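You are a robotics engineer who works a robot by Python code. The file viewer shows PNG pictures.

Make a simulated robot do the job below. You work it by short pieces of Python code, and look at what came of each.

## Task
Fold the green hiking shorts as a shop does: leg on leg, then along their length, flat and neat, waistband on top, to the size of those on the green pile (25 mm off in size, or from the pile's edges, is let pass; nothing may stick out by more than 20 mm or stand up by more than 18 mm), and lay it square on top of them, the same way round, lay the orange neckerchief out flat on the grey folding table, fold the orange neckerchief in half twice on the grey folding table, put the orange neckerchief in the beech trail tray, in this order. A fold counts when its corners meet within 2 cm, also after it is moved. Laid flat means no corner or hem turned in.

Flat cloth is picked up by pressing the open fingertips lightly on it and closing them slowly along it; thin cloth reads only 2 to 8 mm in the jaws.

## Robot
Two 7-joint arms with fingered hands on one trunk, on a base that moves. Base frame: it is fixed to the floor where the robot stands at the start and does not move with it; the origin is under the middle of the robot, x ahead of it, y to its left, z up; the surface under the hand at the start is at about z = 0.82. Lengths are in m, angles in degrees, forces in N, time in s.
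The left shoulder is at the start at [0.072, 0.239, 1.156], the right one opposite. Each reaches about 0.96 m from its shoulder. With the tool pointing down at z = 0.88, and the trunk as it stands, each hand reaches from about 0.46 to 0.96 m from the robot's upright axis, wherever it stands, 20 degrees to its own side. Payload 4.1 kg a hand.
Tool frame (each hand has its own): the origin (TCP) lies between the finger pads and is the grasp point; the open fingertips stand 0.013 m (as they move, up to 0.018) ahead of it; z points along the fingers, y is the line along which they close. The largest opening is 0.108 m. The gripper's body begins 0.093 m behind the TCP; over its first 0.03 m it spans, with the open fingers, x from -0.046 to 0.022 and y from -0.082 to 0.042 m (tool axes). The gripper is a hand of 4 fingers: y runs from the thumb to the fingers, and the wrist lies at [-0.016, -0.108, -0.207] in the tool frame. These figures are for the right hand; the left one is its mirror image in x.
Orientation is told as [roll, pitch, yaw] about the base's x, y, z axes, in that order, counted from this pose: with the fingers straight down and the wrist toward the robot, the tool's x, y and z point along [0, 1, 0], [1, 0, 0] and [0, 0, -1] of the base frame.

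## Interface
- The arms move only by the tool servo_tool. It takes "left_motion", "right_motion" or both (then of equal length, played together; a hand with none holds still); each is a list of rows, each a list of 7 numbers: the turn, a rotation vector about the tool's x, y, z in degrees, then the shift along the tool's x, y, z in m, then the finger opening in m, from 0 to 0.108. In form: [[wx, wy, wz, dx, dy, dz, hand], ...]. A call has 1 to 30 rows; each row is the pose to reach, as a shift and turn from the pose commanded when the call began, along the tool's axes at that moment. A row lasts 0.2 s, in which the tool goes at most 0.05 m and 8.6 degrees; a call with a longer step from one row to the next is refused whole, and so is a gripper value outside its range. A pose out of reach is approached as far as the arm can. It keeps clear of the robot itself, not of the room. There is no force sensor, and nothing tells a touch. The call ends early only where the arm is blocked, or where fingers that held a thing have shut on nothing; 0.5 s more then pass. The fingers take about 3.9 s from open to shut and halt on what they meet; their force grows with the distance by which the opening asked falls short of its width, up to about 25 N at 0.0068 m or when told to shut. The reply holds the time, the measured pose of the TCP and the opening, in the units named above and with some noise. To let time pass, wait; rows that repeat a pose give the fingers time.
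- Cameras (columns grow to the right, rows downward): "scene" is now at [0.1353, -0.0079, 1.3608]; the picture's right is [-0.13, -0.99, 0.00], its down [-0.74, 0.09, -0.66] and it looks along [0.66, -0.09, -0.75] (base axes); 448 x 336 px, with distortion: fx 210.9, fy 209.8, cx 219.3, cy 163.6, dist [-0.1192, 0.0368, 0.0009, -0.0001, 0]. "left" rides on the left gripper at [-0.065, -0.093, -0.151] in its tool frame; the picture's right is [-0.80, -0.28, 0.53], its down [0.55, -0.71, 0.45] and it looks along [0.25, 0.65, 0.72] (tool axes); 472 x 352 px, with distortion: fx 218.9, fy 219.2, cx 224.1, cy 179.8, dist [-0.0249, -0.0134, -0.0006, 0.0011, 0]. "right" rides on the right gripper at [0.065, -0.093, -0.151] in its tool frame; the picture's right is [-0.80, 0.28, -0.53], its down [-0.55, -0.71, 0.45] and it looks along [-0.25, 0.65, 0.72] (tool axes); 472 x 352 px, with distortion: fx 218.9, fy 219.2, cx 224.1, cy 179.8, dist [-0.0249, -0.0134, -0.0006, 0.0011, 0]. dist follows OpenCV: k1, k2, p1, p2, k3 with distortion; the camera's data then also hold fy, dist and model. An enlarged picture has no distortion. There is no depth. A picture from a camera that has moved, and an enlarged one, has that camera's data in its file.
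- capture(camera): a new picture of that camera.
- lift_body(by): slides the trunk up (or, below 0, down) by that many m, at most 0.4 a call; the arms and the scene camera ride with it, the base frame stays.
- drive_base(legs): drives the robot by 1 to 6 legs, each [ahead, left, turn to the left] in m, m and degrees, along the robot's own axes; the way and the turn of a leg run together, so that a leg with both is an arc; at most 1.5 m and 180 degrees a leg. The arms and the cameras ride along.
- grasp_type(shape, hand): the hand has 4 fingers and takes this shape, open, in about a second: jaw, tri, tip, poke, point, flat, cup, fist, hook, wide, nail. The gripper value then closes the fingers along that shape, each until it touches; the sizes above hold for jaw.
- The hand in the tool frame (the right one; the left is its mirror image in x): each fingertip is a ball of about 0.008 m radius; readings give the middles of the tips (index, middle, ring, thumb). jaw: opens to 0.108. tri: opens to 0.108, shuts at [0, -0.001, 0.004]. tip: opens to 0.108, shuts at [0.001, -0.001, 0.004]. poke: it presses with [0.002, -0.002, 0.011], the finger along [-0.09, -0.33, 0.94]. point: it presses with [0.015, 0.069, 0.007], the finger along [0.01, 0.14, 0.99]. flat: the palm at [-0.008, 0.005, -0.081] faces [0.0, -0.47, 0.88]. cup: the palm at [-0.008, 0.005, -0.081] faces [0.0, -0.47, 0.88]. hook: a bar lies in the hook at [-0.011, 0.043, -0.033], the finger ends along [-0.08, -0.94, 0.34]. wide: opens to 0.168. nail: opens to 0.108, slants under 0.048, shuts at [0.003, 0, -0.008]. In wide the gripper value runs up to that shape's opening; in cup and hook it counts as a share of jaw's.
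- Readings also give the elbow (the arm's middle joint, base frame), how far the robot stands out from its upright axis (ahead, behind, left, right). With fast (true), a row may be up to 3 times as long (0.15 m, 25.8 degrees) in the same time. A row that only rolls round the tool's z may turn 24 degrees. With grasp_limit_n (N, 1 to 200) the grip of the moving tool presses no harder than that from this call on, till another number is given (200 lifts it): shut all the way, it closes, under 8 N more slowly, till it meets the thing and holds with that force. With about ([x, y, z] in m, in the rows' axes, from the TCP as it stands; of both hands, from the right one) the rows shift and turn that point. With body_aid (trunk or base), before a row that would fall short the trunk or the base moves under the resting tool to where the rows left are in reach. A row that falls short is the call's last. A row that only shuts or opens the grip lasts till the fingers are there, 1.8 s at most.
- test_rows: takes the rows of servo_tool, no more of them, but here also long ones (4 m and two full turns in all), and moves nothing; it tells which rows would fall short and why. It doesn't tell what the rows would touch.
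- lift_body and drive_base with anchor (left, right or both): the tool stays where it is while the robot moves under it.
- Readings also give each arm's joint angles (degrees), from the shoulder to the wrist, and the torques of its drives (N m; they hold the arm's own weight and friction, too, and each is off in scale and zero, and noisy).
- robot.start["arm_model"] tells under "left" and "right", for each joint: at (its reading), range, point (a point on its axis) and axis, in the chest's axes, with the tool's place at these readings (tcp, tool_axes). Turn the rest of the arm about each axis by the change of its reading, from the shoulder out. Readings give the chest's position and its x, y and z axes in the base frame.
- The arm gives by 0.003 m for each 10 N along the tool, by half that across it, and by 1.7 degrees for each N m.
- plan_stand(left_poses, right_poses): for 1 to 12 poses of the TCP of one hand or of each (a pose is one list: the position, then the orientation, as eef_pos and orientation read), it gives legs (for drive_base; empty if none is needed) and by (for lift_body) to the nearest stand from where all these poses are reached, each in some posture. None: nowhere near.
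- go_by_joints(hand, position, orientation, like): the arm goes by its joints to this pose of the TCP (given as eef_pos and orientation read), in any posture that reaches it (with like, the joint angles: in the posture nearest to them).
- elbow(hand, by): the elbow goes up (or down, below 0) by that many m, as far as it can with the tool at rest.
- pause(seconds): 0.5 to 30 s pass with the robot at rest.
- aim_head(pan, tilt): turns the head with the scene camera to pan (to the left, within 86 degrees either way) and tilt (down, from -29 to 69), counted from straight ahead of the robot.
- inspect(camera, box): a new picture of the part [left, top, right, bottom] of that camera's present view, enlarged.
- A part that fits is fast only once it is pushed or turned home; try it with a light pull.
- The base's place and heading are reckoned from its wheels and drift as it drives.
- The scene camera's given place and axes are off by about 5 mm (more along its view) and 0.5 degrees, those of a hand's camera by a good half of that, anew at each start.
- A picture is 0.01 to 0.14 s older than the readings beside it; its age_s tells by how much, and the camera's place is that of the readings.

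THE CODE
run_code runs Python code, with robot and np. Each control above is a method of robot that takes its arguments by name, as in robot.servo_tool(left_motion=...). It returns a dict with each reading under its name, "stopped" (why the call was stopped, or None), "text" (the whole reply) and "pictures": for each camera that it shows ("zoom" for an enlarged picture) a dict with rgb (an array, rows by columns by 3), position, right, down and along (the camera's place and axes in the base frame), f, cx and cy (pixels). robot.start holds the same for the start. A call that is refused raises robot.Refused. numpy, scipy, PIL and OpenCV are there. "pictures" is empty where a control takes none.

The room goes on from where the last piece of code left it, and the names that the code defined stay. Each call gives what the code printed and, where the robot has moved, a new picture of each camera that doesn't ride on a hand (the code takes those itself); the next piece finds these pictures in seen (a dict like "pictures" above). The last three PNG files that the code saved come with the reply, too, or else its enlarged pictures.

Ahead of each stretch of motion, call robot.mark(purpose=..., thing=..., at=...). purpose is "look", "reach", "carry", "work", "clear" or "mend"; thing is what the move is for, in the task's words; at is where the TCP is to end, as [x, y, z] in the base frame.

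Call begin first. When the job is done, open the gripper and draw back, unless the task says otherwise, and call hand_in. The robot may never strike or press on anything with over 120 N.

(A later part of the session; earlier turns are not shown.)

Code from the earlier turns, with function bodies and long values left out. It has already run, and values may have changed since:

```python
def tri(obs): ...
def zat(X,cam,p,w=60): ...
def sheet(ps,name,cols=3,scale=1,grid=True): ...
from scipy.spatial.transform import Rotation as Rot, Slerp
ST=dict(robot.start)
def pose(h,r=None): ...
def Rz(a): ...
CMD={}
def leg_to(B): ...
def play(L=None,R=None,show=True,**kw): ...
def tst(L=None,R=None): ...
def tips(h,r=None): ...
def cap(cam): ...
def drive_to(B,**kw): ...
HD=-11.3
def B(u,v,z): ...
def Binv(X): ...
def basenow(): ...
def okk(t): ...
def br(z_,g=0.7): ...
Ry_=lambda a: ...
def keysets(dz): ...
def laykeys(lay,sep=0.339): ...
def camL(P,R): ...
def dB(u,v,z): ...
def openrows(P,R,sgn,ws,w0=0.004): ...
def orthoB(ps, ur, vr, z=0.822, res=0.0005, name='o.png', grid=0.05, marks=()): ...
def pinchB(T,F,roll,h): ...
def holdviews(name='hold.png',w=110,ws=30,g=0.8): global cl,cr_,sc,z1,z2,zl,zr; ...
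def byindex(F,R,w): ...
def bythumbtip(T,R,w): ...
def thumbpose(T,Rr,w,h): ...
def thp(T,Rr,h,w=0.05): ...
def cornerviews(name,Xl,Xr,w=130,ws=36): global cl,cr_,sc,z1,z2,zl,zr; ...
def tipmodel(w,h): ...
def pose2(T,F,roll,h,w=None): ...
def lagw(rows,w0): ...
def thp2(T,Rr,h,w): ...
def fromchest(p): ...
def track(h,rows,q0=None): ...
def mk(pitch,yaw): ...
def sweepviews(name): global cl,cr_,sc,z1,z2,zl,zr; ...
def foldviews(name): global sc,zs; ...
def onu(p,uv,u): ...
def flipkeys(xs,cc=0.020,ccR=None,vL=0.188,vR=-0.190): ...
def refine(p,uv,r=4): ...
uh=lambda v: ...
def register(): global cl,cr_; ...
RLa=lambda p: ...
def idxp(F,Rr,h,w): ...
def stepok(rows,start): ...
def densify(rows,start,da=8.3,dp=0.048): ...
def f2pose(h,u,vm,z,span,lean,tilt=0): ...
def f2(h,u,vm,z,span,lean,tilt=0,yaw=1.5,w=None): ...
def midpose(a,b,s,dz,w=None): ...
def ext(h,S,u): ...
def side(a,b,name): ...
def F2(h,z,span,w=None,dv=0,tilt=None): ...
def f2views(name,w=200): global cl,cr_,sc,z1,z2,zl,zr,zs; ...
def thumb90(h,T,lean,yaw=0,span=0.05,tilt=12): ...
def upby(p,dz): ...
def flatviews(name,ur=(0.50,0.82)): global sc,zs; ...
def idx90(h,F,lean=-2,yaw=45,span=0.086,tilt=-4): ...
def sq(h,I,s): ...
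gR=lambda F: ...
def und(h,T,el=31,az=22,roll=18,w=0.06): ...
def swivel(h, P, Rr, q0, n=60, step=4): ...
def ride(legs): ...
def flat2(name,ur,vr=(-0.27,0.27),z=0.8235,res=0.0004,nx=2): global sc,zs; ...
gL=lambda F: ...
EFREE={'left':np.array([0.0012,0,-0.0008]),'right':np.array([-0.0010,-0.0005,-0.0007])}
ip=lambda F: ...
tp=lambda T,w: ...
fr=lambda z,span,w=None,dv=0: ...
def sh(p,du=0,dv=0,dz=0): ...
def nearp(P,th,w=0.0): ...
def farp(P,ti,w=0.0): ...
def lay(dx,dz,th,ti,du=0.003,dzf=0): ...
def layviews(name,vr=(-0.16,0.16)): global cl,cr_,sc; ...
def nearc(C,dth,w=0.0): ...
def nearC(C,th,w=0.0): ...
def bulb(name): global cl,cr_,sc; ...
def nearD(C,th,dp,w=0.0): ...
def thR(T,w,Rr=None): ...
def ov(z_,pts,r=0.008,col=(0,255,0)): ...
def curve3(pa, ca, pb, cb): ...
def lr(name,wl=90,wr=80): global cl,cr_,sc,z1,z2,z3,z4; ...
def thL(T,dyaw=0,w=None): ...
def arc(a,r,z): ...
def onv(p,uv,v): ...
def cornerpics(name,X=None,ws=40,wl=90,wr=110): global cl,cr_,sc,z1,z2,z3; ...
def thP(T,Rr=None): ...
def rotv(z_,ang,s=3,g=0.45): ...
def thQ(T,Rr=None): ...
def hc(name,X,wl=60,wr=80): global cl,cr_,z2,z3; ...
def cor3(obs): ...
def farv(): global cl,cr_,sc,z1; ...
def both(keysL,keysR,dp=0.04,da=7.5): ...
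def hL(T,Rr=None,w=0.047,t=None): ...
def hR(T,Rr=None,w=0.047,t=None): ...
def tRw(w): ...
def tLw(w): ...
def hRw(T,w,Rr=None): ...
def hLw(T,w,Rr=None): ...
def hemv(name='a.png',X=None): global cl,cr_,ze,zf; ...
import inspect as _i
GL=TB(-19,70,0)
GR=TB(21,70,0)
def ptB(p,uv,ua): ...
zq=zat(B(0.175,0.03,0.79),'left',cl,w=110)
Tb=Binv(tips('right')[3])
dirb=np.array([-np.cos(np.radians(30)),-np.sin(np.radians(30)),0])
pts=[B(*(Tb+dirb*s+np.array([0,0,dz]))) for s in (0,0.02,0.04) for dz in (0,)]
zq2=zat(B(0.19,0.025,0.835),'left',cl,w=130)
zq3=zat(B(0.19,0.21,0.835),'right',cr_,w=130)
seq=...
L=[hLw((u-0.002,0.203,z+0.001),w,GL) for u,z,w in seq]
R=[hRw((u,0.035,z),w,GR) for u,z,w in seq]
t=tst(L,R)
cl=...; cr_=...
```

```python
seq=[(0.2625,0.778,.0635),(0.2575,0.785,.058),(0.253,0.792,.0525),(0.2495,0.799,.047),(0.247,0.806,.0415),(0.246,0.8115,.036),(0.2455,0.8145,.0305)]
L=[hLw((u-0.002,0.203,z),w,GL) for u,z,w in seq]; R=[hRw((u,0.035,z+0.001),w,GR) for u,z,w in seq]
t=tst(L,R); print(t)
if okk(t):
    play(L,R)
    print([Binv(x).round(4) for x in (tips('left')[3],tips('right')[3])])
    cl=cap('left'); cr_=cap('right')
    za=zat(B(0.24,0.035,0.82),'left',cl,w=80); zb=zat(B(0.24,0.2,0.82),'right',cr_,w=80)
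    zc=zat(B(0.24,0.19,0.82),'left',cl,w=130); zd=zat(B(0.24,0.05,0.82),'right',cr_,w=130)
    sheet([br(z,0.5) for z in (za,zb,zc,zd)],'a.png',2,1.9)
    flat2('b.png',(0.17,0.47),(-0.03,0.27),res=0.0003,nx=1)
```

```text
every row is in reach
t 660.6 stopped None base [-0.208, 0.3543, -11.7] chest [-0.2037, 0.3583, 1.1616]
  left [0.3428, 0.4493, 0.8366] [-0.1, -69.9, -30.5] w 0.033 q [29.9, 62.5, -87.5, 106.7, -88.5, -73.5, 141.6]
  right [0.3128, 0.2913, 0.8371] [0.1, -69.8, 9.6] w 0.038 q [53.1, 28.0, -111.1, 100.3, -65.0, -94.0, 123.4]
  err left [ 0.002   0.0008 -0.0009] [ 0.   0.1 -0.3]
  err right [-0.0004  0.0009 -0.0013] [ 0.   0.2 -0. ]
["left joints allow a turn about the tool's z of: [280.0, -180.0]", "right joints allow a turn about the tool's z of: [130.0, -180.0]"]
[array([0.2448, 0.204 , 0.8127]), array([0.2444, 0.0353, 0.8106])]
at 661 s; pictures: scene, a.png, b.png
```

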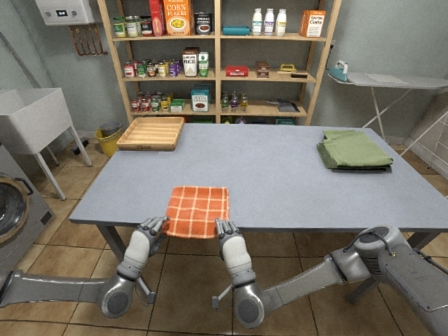

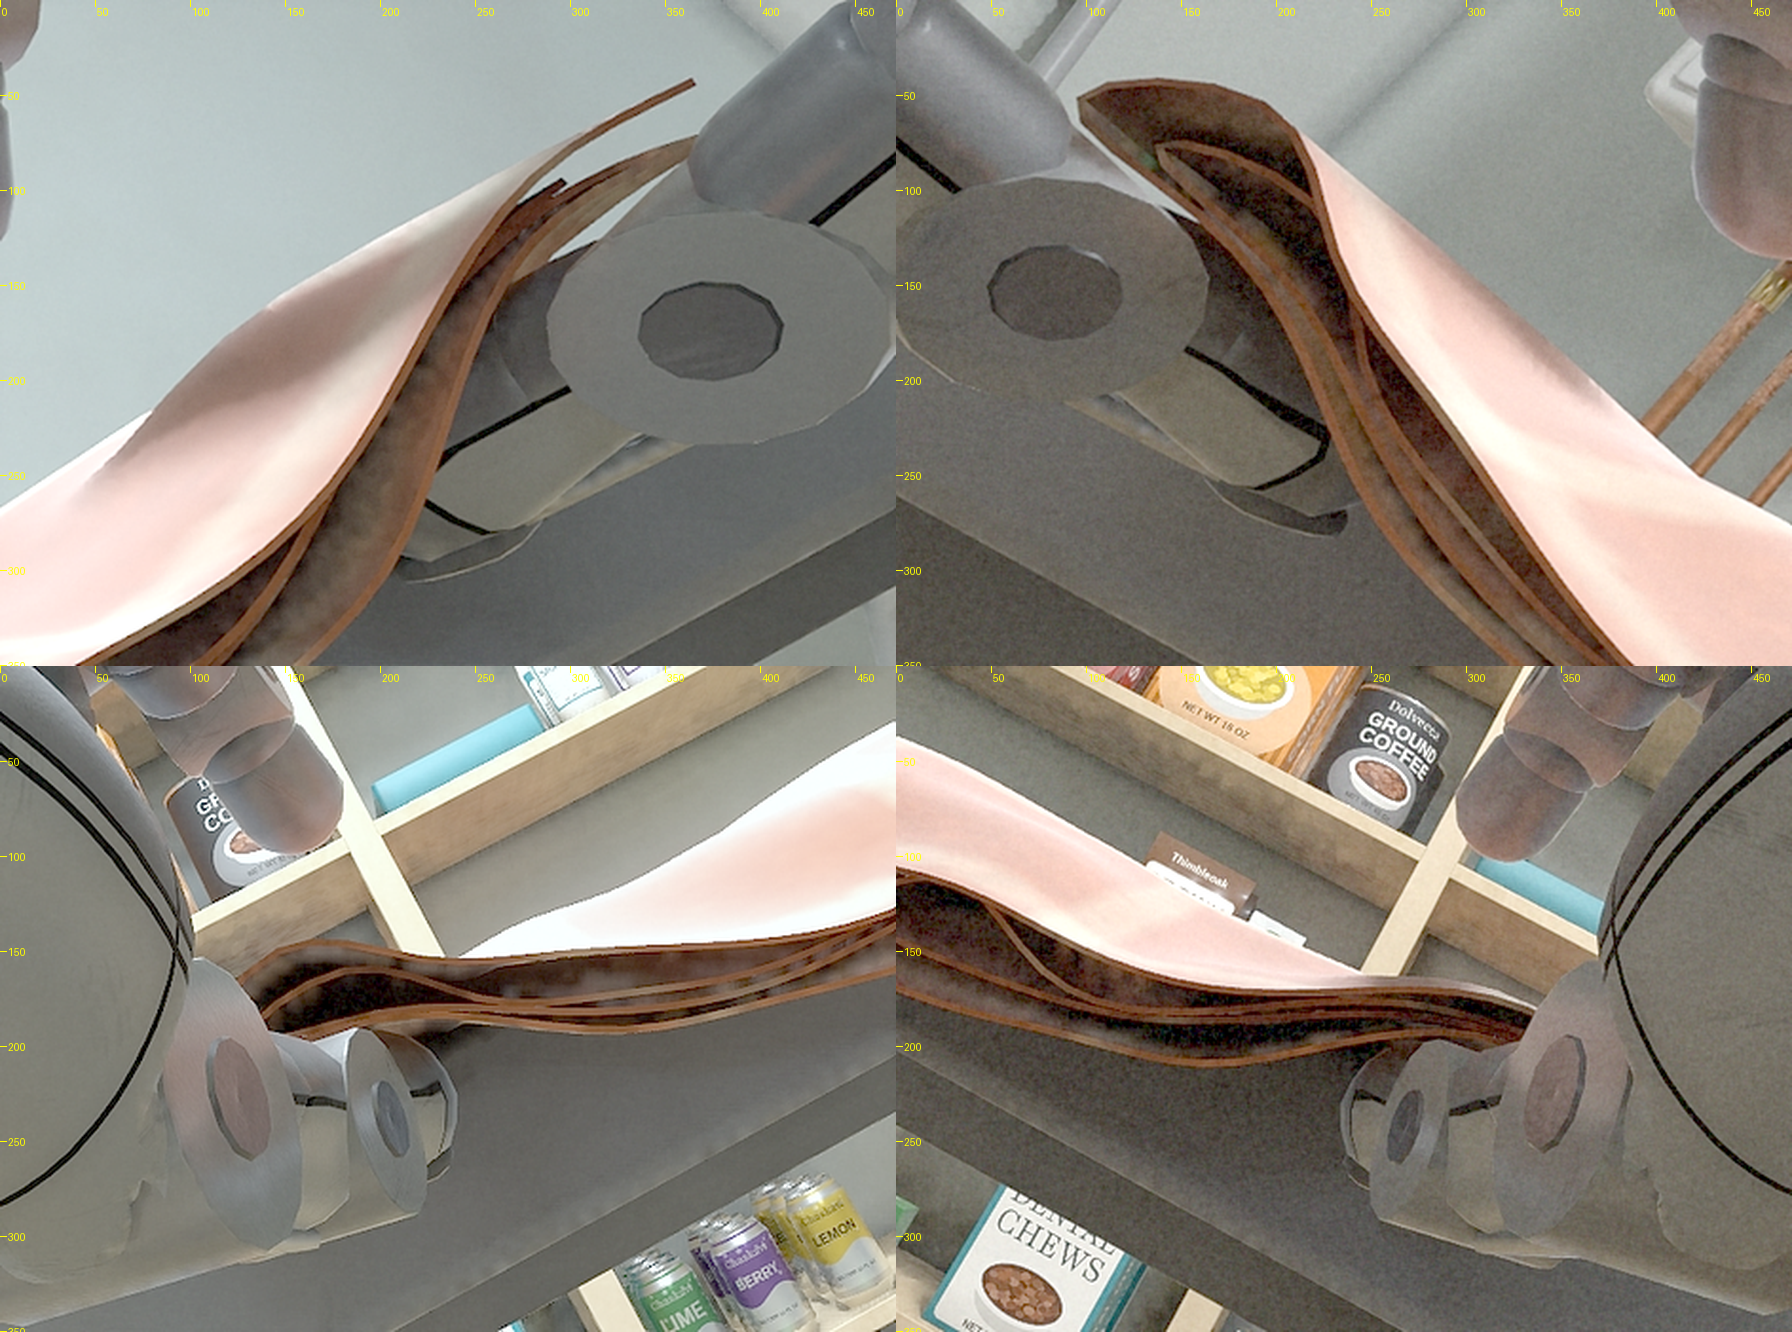

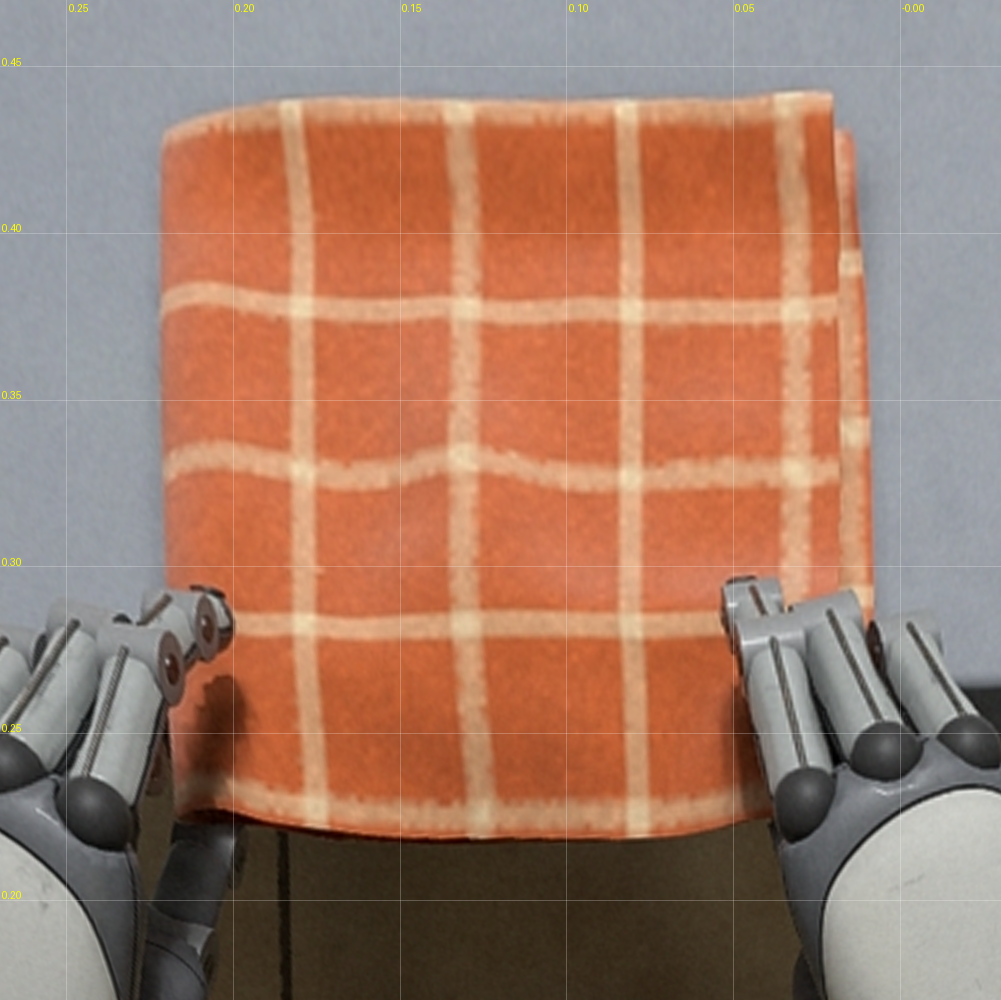

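```python
ws=[0.026,0.0215,0.0165,0.0115,0.0065,0.0,0.0,0.0,0.0]
L=[hLw((0.2435,0.203,0.8145),w,GL) for w in ws]; R=[hRw((0.2455,0.035,0.8158),w,GR) for w in ws]
play(L,R,grasp_limit_n=15)
print([Binv(x).round(4) for x in (*tips('left')[[0,3]],*tips('right')[[0,3]])])
cl=cap('left'); cr_=cap('right')
za=zat(B(0.24,0.035,0.825),'left',cl,w=80); zb=zat(B(0.24,0.2,0.825),'right',cr_,w=80)
zc=zat(B(0.24,0.19,0.82),'left',cl,w=130); zd=zat(B(0.24,0.05,0.82),'right',cr_,w=130)
sheet([br(z,0.5) for z in (za,zb,zc,zd)],'a.png',2,1.9)
flat2('b.png',(0.17,0.47),(-0.03,0.27),res=0.0003,nx=1)
```

```text
t 663.5 stopped None base [-0.208, 0.3543, -11.7] chest [-0.2039, 0.3583, 1.1616]
  left [0.3389, 0.454, 0.823] [-0.1, -70.0, -30.5] w 0.0 q [28.8, 61.8, -87.8, 104.6, -90.0, -74.2, 143.1]
  right [0.3073, 0.2874, 0.8233] [0.1, -69.9, 9.5] w 0.0 q [51.6, 28.0, -111.6, 98.7, -66.3, -94.0, 124.6]
  err left [ 0.0016  0.0004 -0.0002] [-0.   0.  -0.3]
  err right [-0.0008  0.0005 -0.0011] [ 0.   0.1 -0.1]
["left joints allow a turn about the tool's z of: [270.0, -180.0]", "right joints allow a turn about the tool's z of: [130.0, -180.0]"]
[array([0.2504, 0.2015, 0.8282]), array([0.2455, 0.2027, 0.8124]), array([0.2519, 0.0385, 0.8277]), array([0.2467, 0.0361, 0.8134])]
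at 664 s; pictures: scene, a.png, b.png
```

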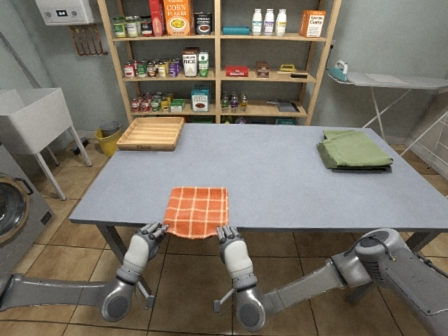

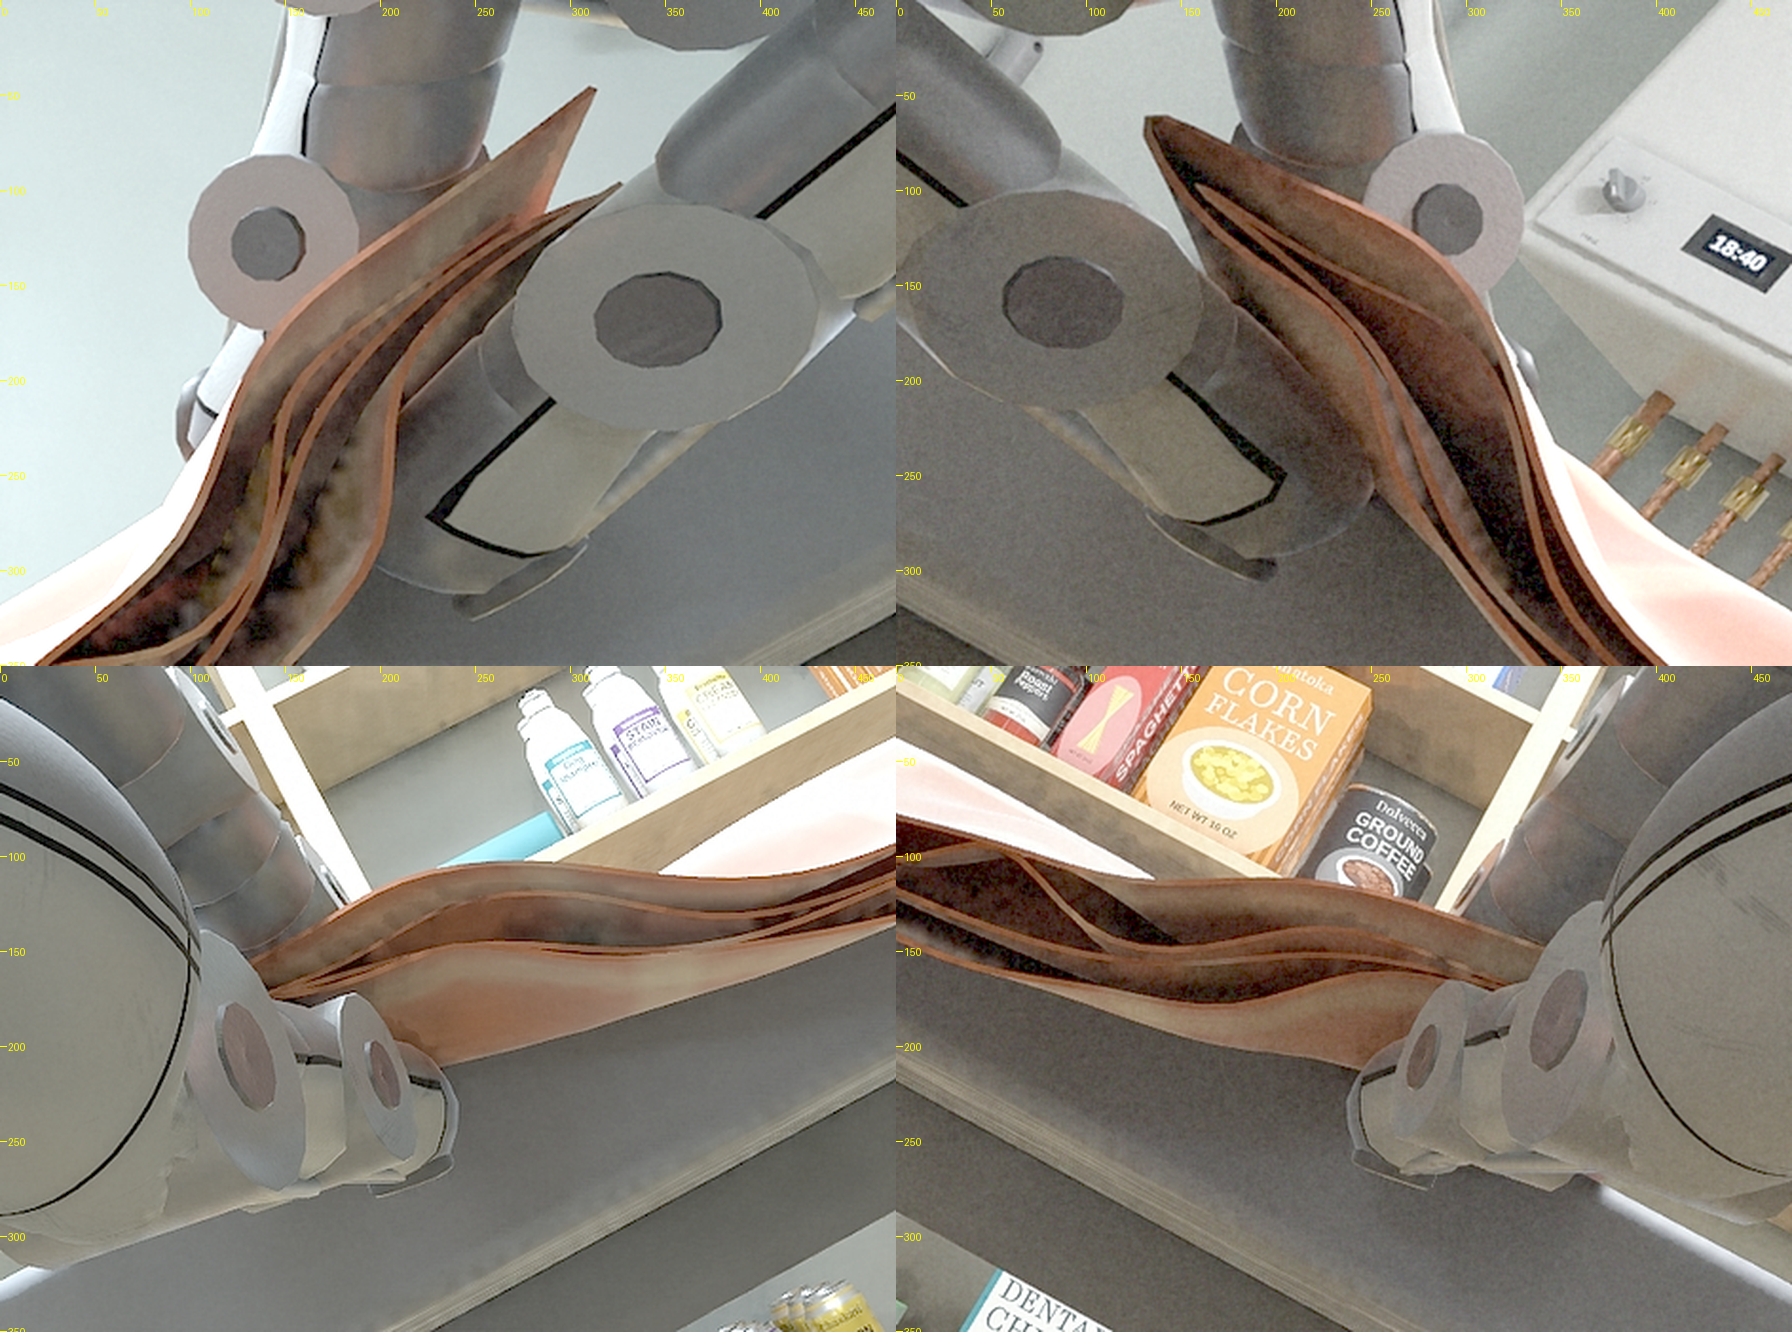

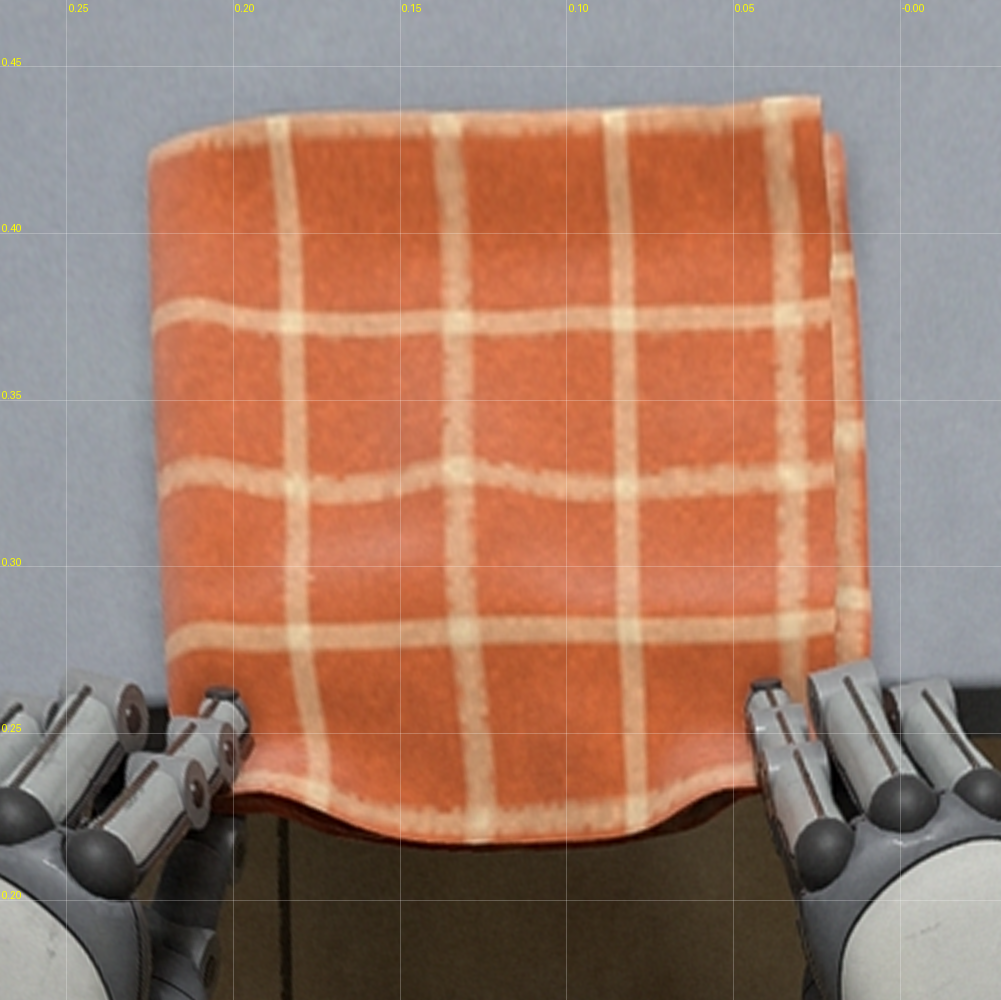

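```python
G0={h:CMD[h] for h in('left','right')}
PM0=B(0.2485,0.1195,0.820)
def gp(u,v,z,d,yaw=0.0,close=0.0,base=None):
    Rv=Rz(HD+yaw)@Rot.from_euler('y',d,degrees=True).as_matrix()@Rz(-HD); out=[]
    for h,s in(('left',-1),('right',1)):
        P,Rr,w=G0[h]; Pn=B(u,v,z)+Rv@(P+EFREE[h]-PM0)-EFREE[h]+Rz(HD+yaw)@np.array([0,s*close/2,0])
        out.append((Pn,Rv@Rr,0.0))
    return out
keys=[gp(0.256,0.1195,0.848,6,0,0.001),gp(0.295,0.1195,0.905,24,0,0.002),gp(0.36,0.1195,0.968,38,0,0.002),gp(0.41,0.1195,1.03,44,0,0.002),gp(0.425,0.1195,1.10,45,0,0.002)]
L,R=both([k[0] for k in keys],[k[1] for k in keys],dp=0.022)
print(tst(L,R),len(L))
for h,S in(('left',L),('right',R)):
    for (q,lo,el),p in list(zip(track(h,S),S))[::3]: print(h,q.round(0),round(lo,3),Binv(p[0]).round(3),Binv(el).round(2))
k2=[gp(u-0.25,0.118,z,d,1.4,0.002) for u,z,d in((0.89,1.10,45),(0.90,1.02,45),(0.82,0.94,45),(0.735,0.865,42))]
L2=L+densify([k[0] for k in k2],L[-1]); R2=R+densify([k[1] for k in k2],R[-1])
print(len(L2),len(R2),tst(L2,R2))
for h,S in(('left',L2),('right',R2)):
    for (q,lo,el),p in list(zip(track(h,S),S))[len(L)+4::2]: print(h,q.round(0),round(lo,3),Binv(p[0]).round(3),Binv(el).round(2))
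print([l for l in ST['text'].split('\n') if l.startswith(('stands','robot x','trunk'))])
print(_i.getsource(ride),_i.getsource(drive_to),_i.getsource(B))
```

```text
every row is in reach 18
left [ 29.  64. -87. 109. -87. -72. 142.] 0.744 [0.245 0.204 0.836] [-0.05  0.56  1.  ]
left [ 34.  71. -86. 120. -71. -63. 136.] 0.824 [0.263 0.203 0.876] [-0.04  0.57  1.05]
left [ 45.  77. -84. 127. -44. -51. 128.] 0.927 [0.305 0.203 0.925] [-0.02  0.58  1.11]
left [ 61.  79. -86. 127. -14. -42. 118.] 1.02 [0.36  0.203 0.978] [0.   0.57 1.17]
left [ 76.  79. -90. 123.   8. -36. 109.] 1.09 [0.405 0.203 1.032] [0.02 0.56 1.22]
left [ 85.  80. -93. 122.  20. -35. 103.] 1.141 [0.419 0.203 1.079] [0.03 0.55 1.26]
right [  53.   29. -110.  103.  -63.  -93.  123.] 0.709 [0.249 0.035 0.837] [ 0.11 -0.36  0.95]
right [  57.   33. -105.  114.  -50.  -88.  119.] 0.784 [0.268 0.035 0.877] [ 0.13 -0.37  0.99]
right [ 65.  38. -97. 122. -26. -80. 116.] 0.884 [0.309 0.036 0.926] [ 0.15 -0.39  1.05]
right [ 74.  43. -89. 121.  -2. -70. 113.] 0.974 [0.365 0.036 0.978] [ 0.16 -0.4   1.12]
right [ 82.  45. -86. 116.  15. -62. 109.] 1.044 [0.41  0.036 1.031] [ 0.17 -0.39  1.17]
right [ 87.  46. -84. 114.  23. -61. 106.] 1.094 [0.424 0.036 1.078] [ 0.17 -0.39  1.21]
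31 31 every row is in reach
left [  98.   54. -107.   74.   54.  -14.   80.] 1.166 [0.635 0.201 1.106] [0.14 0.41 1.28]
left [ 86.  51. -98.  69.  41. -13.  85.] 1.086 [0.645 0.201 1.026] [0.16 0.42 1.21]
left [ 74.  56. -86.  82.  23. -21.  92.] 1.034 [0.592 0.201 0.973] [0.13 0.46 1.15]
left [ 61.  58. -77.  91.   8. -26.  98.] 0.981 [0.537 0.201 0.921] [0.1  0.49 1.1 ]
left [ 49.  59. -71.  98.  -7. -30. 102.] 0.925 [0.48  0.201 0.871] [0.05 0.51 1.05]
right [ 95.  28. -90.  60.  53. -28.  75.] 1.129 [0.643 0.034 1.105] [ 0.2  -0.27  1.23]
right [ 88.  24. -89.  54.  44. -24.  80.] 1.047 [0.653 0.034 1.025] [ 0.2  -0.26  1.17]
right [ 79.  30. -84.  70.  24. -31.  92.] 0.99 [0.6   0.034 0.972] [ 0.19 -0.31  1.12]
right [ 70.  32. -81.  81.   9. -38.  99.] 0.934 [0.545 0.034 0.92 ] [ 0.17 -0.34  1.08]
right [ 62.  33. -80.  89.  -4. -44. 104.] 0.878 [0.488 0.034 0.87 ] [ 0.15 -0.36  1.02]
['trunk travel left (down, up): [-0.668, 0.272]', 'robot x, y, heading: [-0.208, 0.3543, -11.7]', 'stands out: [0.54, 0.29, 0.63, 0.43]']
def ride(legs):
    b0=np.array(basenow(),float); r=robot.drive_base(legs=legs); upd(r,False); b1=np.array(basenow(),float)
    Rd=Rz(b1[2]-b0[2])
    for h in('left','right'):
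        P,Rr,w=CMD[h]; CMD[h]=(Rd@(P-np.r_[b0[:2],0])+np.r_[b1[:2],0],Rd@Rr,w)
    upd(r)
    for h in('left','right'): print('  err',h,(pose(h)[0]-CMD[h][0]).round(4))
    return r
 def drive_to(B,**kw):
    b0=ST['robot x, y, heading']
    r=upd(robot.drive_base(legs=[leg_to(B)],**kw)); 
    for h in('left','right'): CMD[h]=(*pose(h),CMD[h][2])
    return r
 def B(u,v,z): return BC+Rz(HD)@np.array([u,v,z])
at 664 s; pictures: scene
```

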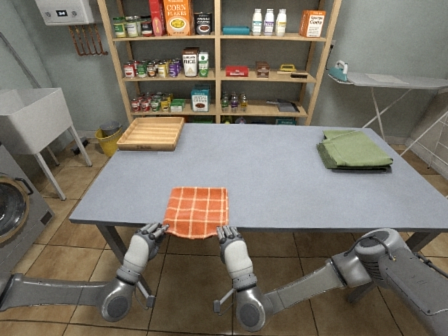

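```python
robot.mark(purpose='carry',thing='orange neckerchief',at=[float(x) for x in gp(0.735,0.416,0.865,42,1.4)[0][0]])
play(L,R)
cl=cap('left'); cr_=cap('right'); sc=cap('scene')
z1=zat(B(0.42,0.12,1.0),'scene',sc,w=170)
sheet([br(z1,0.7),br(cl,0.7),br(cr_,0.7)],'a.png',2,1.9)
```

```text
t 668.0 stopped None base [-0.208, 0.3543, -11.7] chest [-0.2026, 0.3579, 1.1615]
  left [0.5152, 0.418, 1.105] [-14.8, -25.8, -18.4] w 0.0 q [90.0, 80.4, -94.1, 122.2, 25.8, -35.6, 100.2]
  right [0.4842, 0.2536, 1.1044] [16.2, -26.3, -3.4] w 0.0 q [90.1, 47.8, -83.6, 115.4, 26.4, -60.3, 105.2]
  err left [ 0.002   0.0006 -0.001 ] [0. 0. 0.]
  err right [-0.0006  0.001  -0.001 ] [-0.2 -0.3 -0. ]
["left joints allow a turn about the tool's z of: [360.0, -110.0]", "right joints allow a turn about the tool's z of: [100.0, -360.0]"]
at 669 s; pictures: scene, a.png
```

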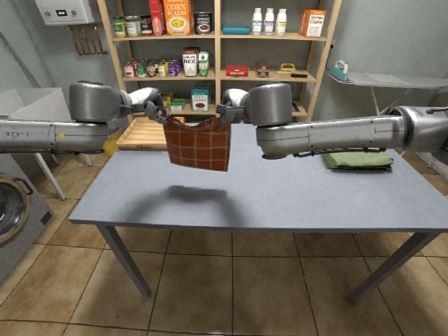

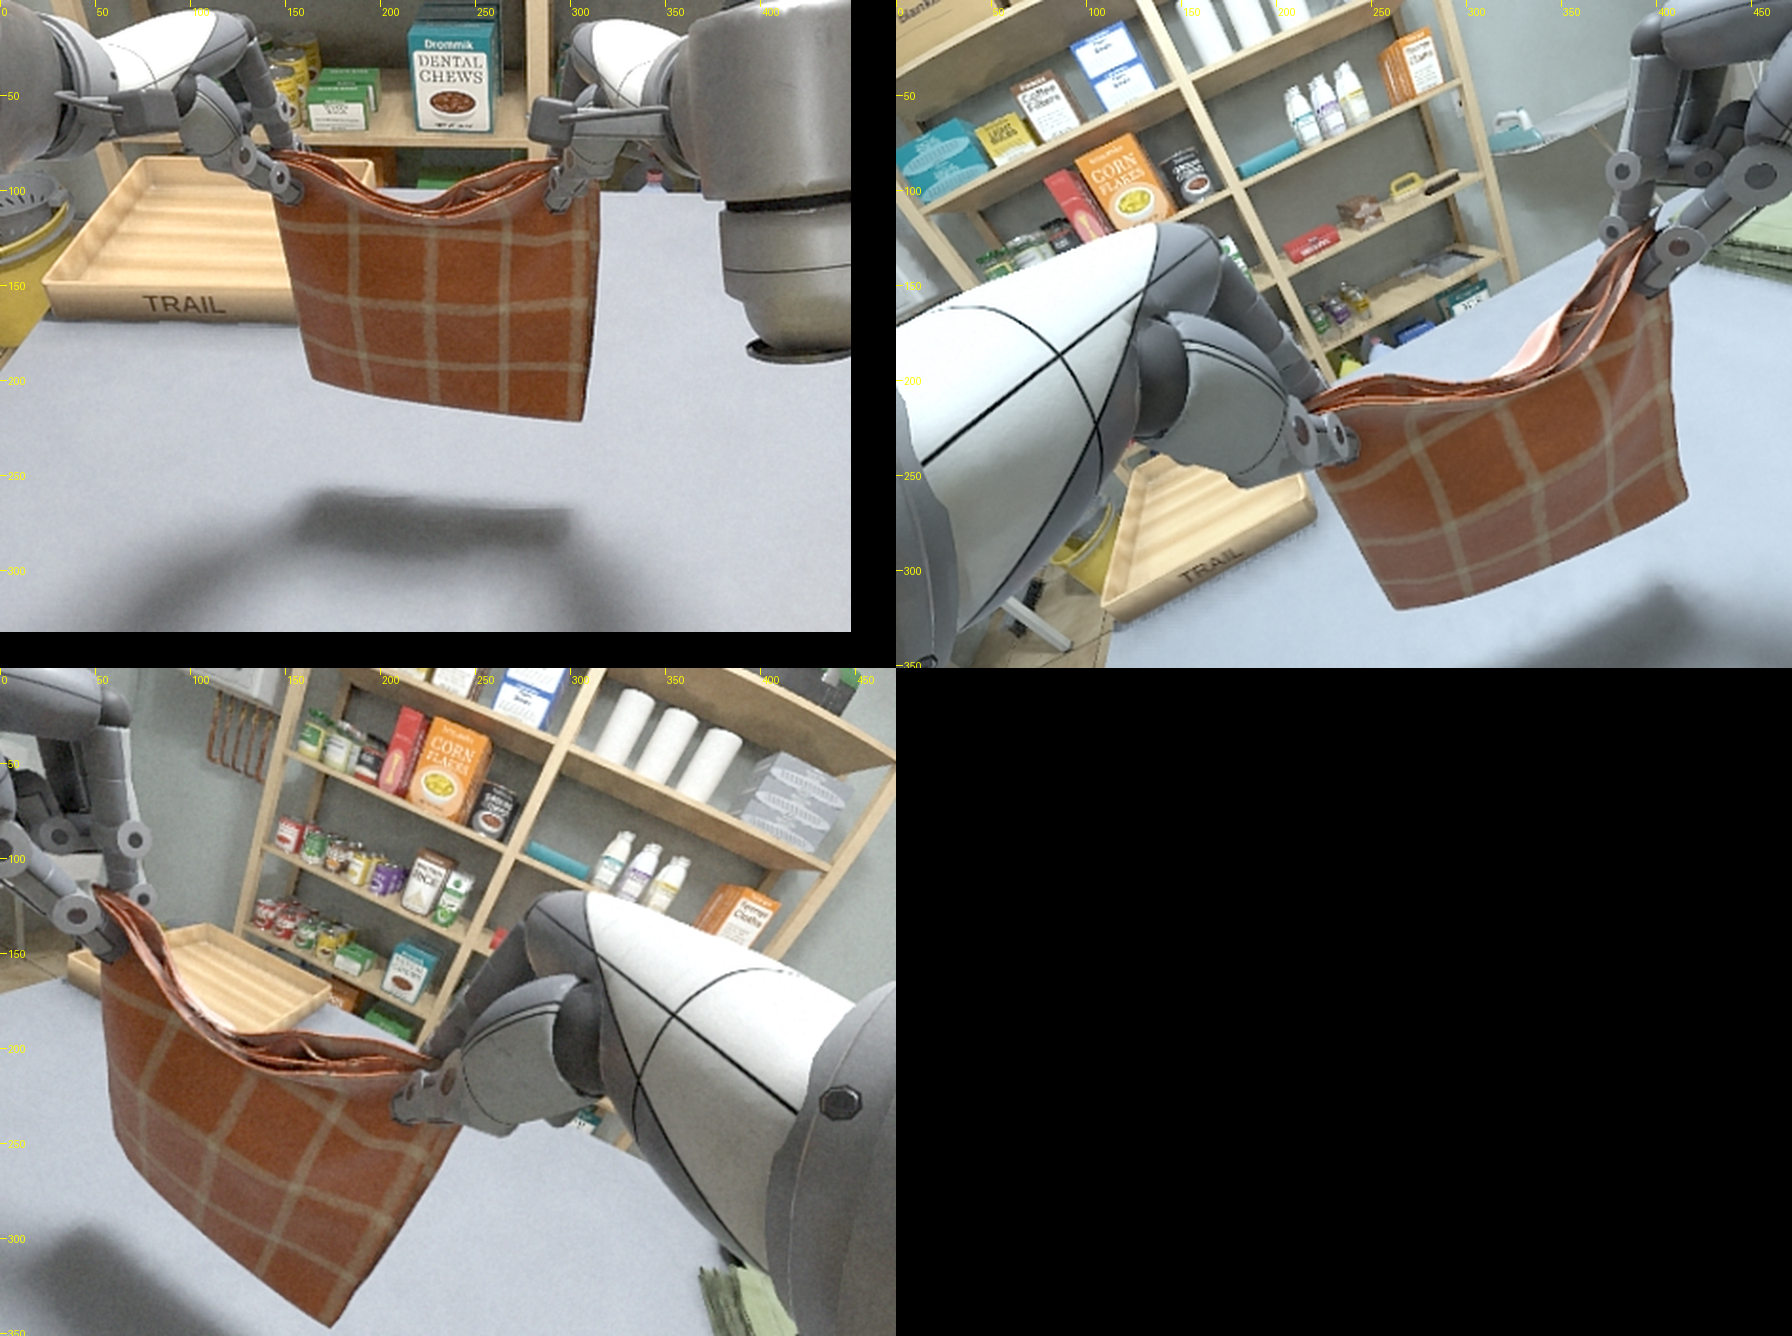

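```python
for a in ([(cl,(416.3,260.5)),(cr_,(173.7,347.4)),(z1,(305.8,221.6))],[(cl,(264,320.5)),(cr_,(61,246)),(z1,(164.7,199))]):
    X,res=tri([(p,np.array(q,float)) for p,q in a]); print(Binv(X).round(4),res)
b=basenow(); print(Binv(np.r_[b[:2],0]),b)
tg=B(-0.003,0.277,0); lg=leg_to([tg[0],tg[1],HD+1.4]); print(lg)
Hrel={h:CMD[h] for h in('left','right')}; b0=np.array(b,float); Ppre={h:pose(h) for h in('left','right')}
ride([[float(x) for x in lg]])
print(Binv(np.r_[basenow()[:2],0]))
cl=cap('left'); cr_=cap('right'); sc=cap('scene')
z1=zat(B(0.78,0.41,0.9),'scene',sc,w=170)
sheet([br(z1,0.7),br(cl,0.7),br(cr_,0.7)],'a.png',2,1.9)
```

```text
[0.4186 0.0201 0.9242] [array([1.9, 3.9]), array([ 2.1, -1.8]), array([ 0. , -1.5])]
[0.4503 0.221  0.9274] [array([0.4, 1.9]), array([ 1. , -0.7]), array([ 0.2, -0.5])]
[-0.2729 -0.0004  0.    ] (-0.208, 0.3543, -11.7, 1.1615)
[0.27233680865261767, 0.275029467190143, 1.799999999999999]
t 671.8 stopped None base [0.1104, 0.5718, -10.1] chest [0.1142, 0.5699, 1.1616]
  left [0.8298, 0.6498, 1.1051] [-14.8, -25.8, -16.8] w 0.0 q [90.0, 80.4, -94.0, 122.2, 25.8, -35.6, 100.3]
  right [0.8038, 0.4848, 1.1037] [16.2, -25.8, -1.8] w 0.0 q [90.3, 47.8, -83.6, 115.3, 27.2, -60.2, 105.0]
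  err left [ 0.0002 -0.0052 -0.0009]
  err right [-0.002  -0.0047 -0.0017]
[-0.0033  0.2753  0.    ]
at 673 s; pictures: scene, a.png
```

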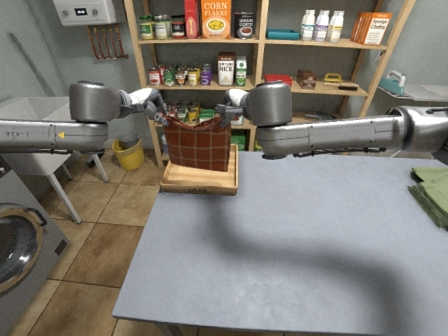

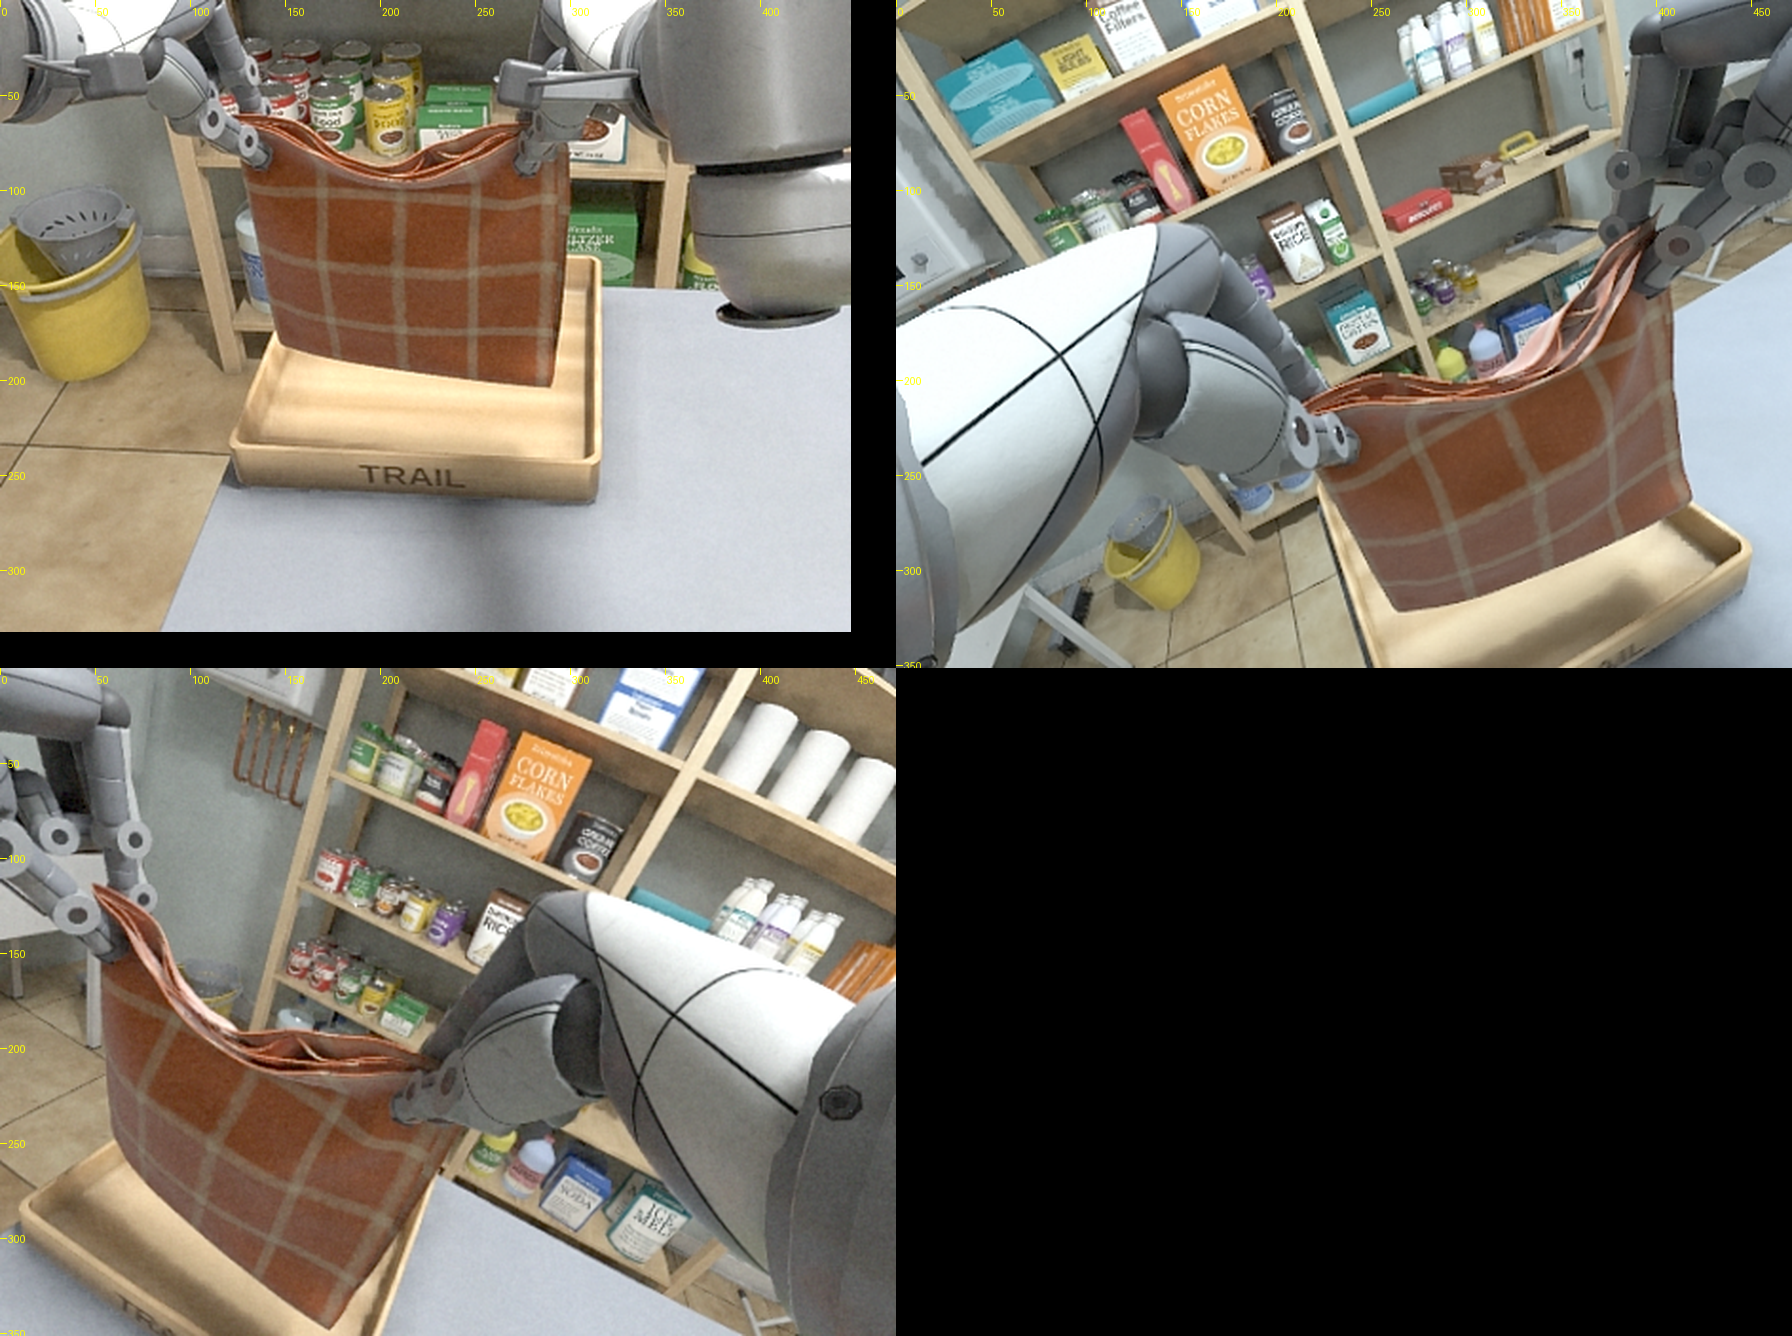

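```python
for h in('left','right'): CMD[h]=(CMD[h][0]+np.array([-0.0016,-0.0058,0]),CMD[h][1],0.0)
zA=zat(B(0.668,0.272,0.85),'scene',sc,w=30); zB=zat(B(0.66,0.549,0.85),'scene',sc,w=30); zC=zat(B(0.945,0.279,0.85),'scene',sc,w=30)
zD=zat(B(0.668,0.272,0.855),'left',cl,w=80); zE=zat(B(0.66,0.549,0.855),'right',cr_,w=80); zF=zat(B(0.945,0.279,0.855),'right',cr_,w=80)
sheet([br(z,0.9) for z in (zA,zB,zC,zD,zE,zF)],'a.png',3,1.4)
```

```text
at 673 s; pictures: a.png
```

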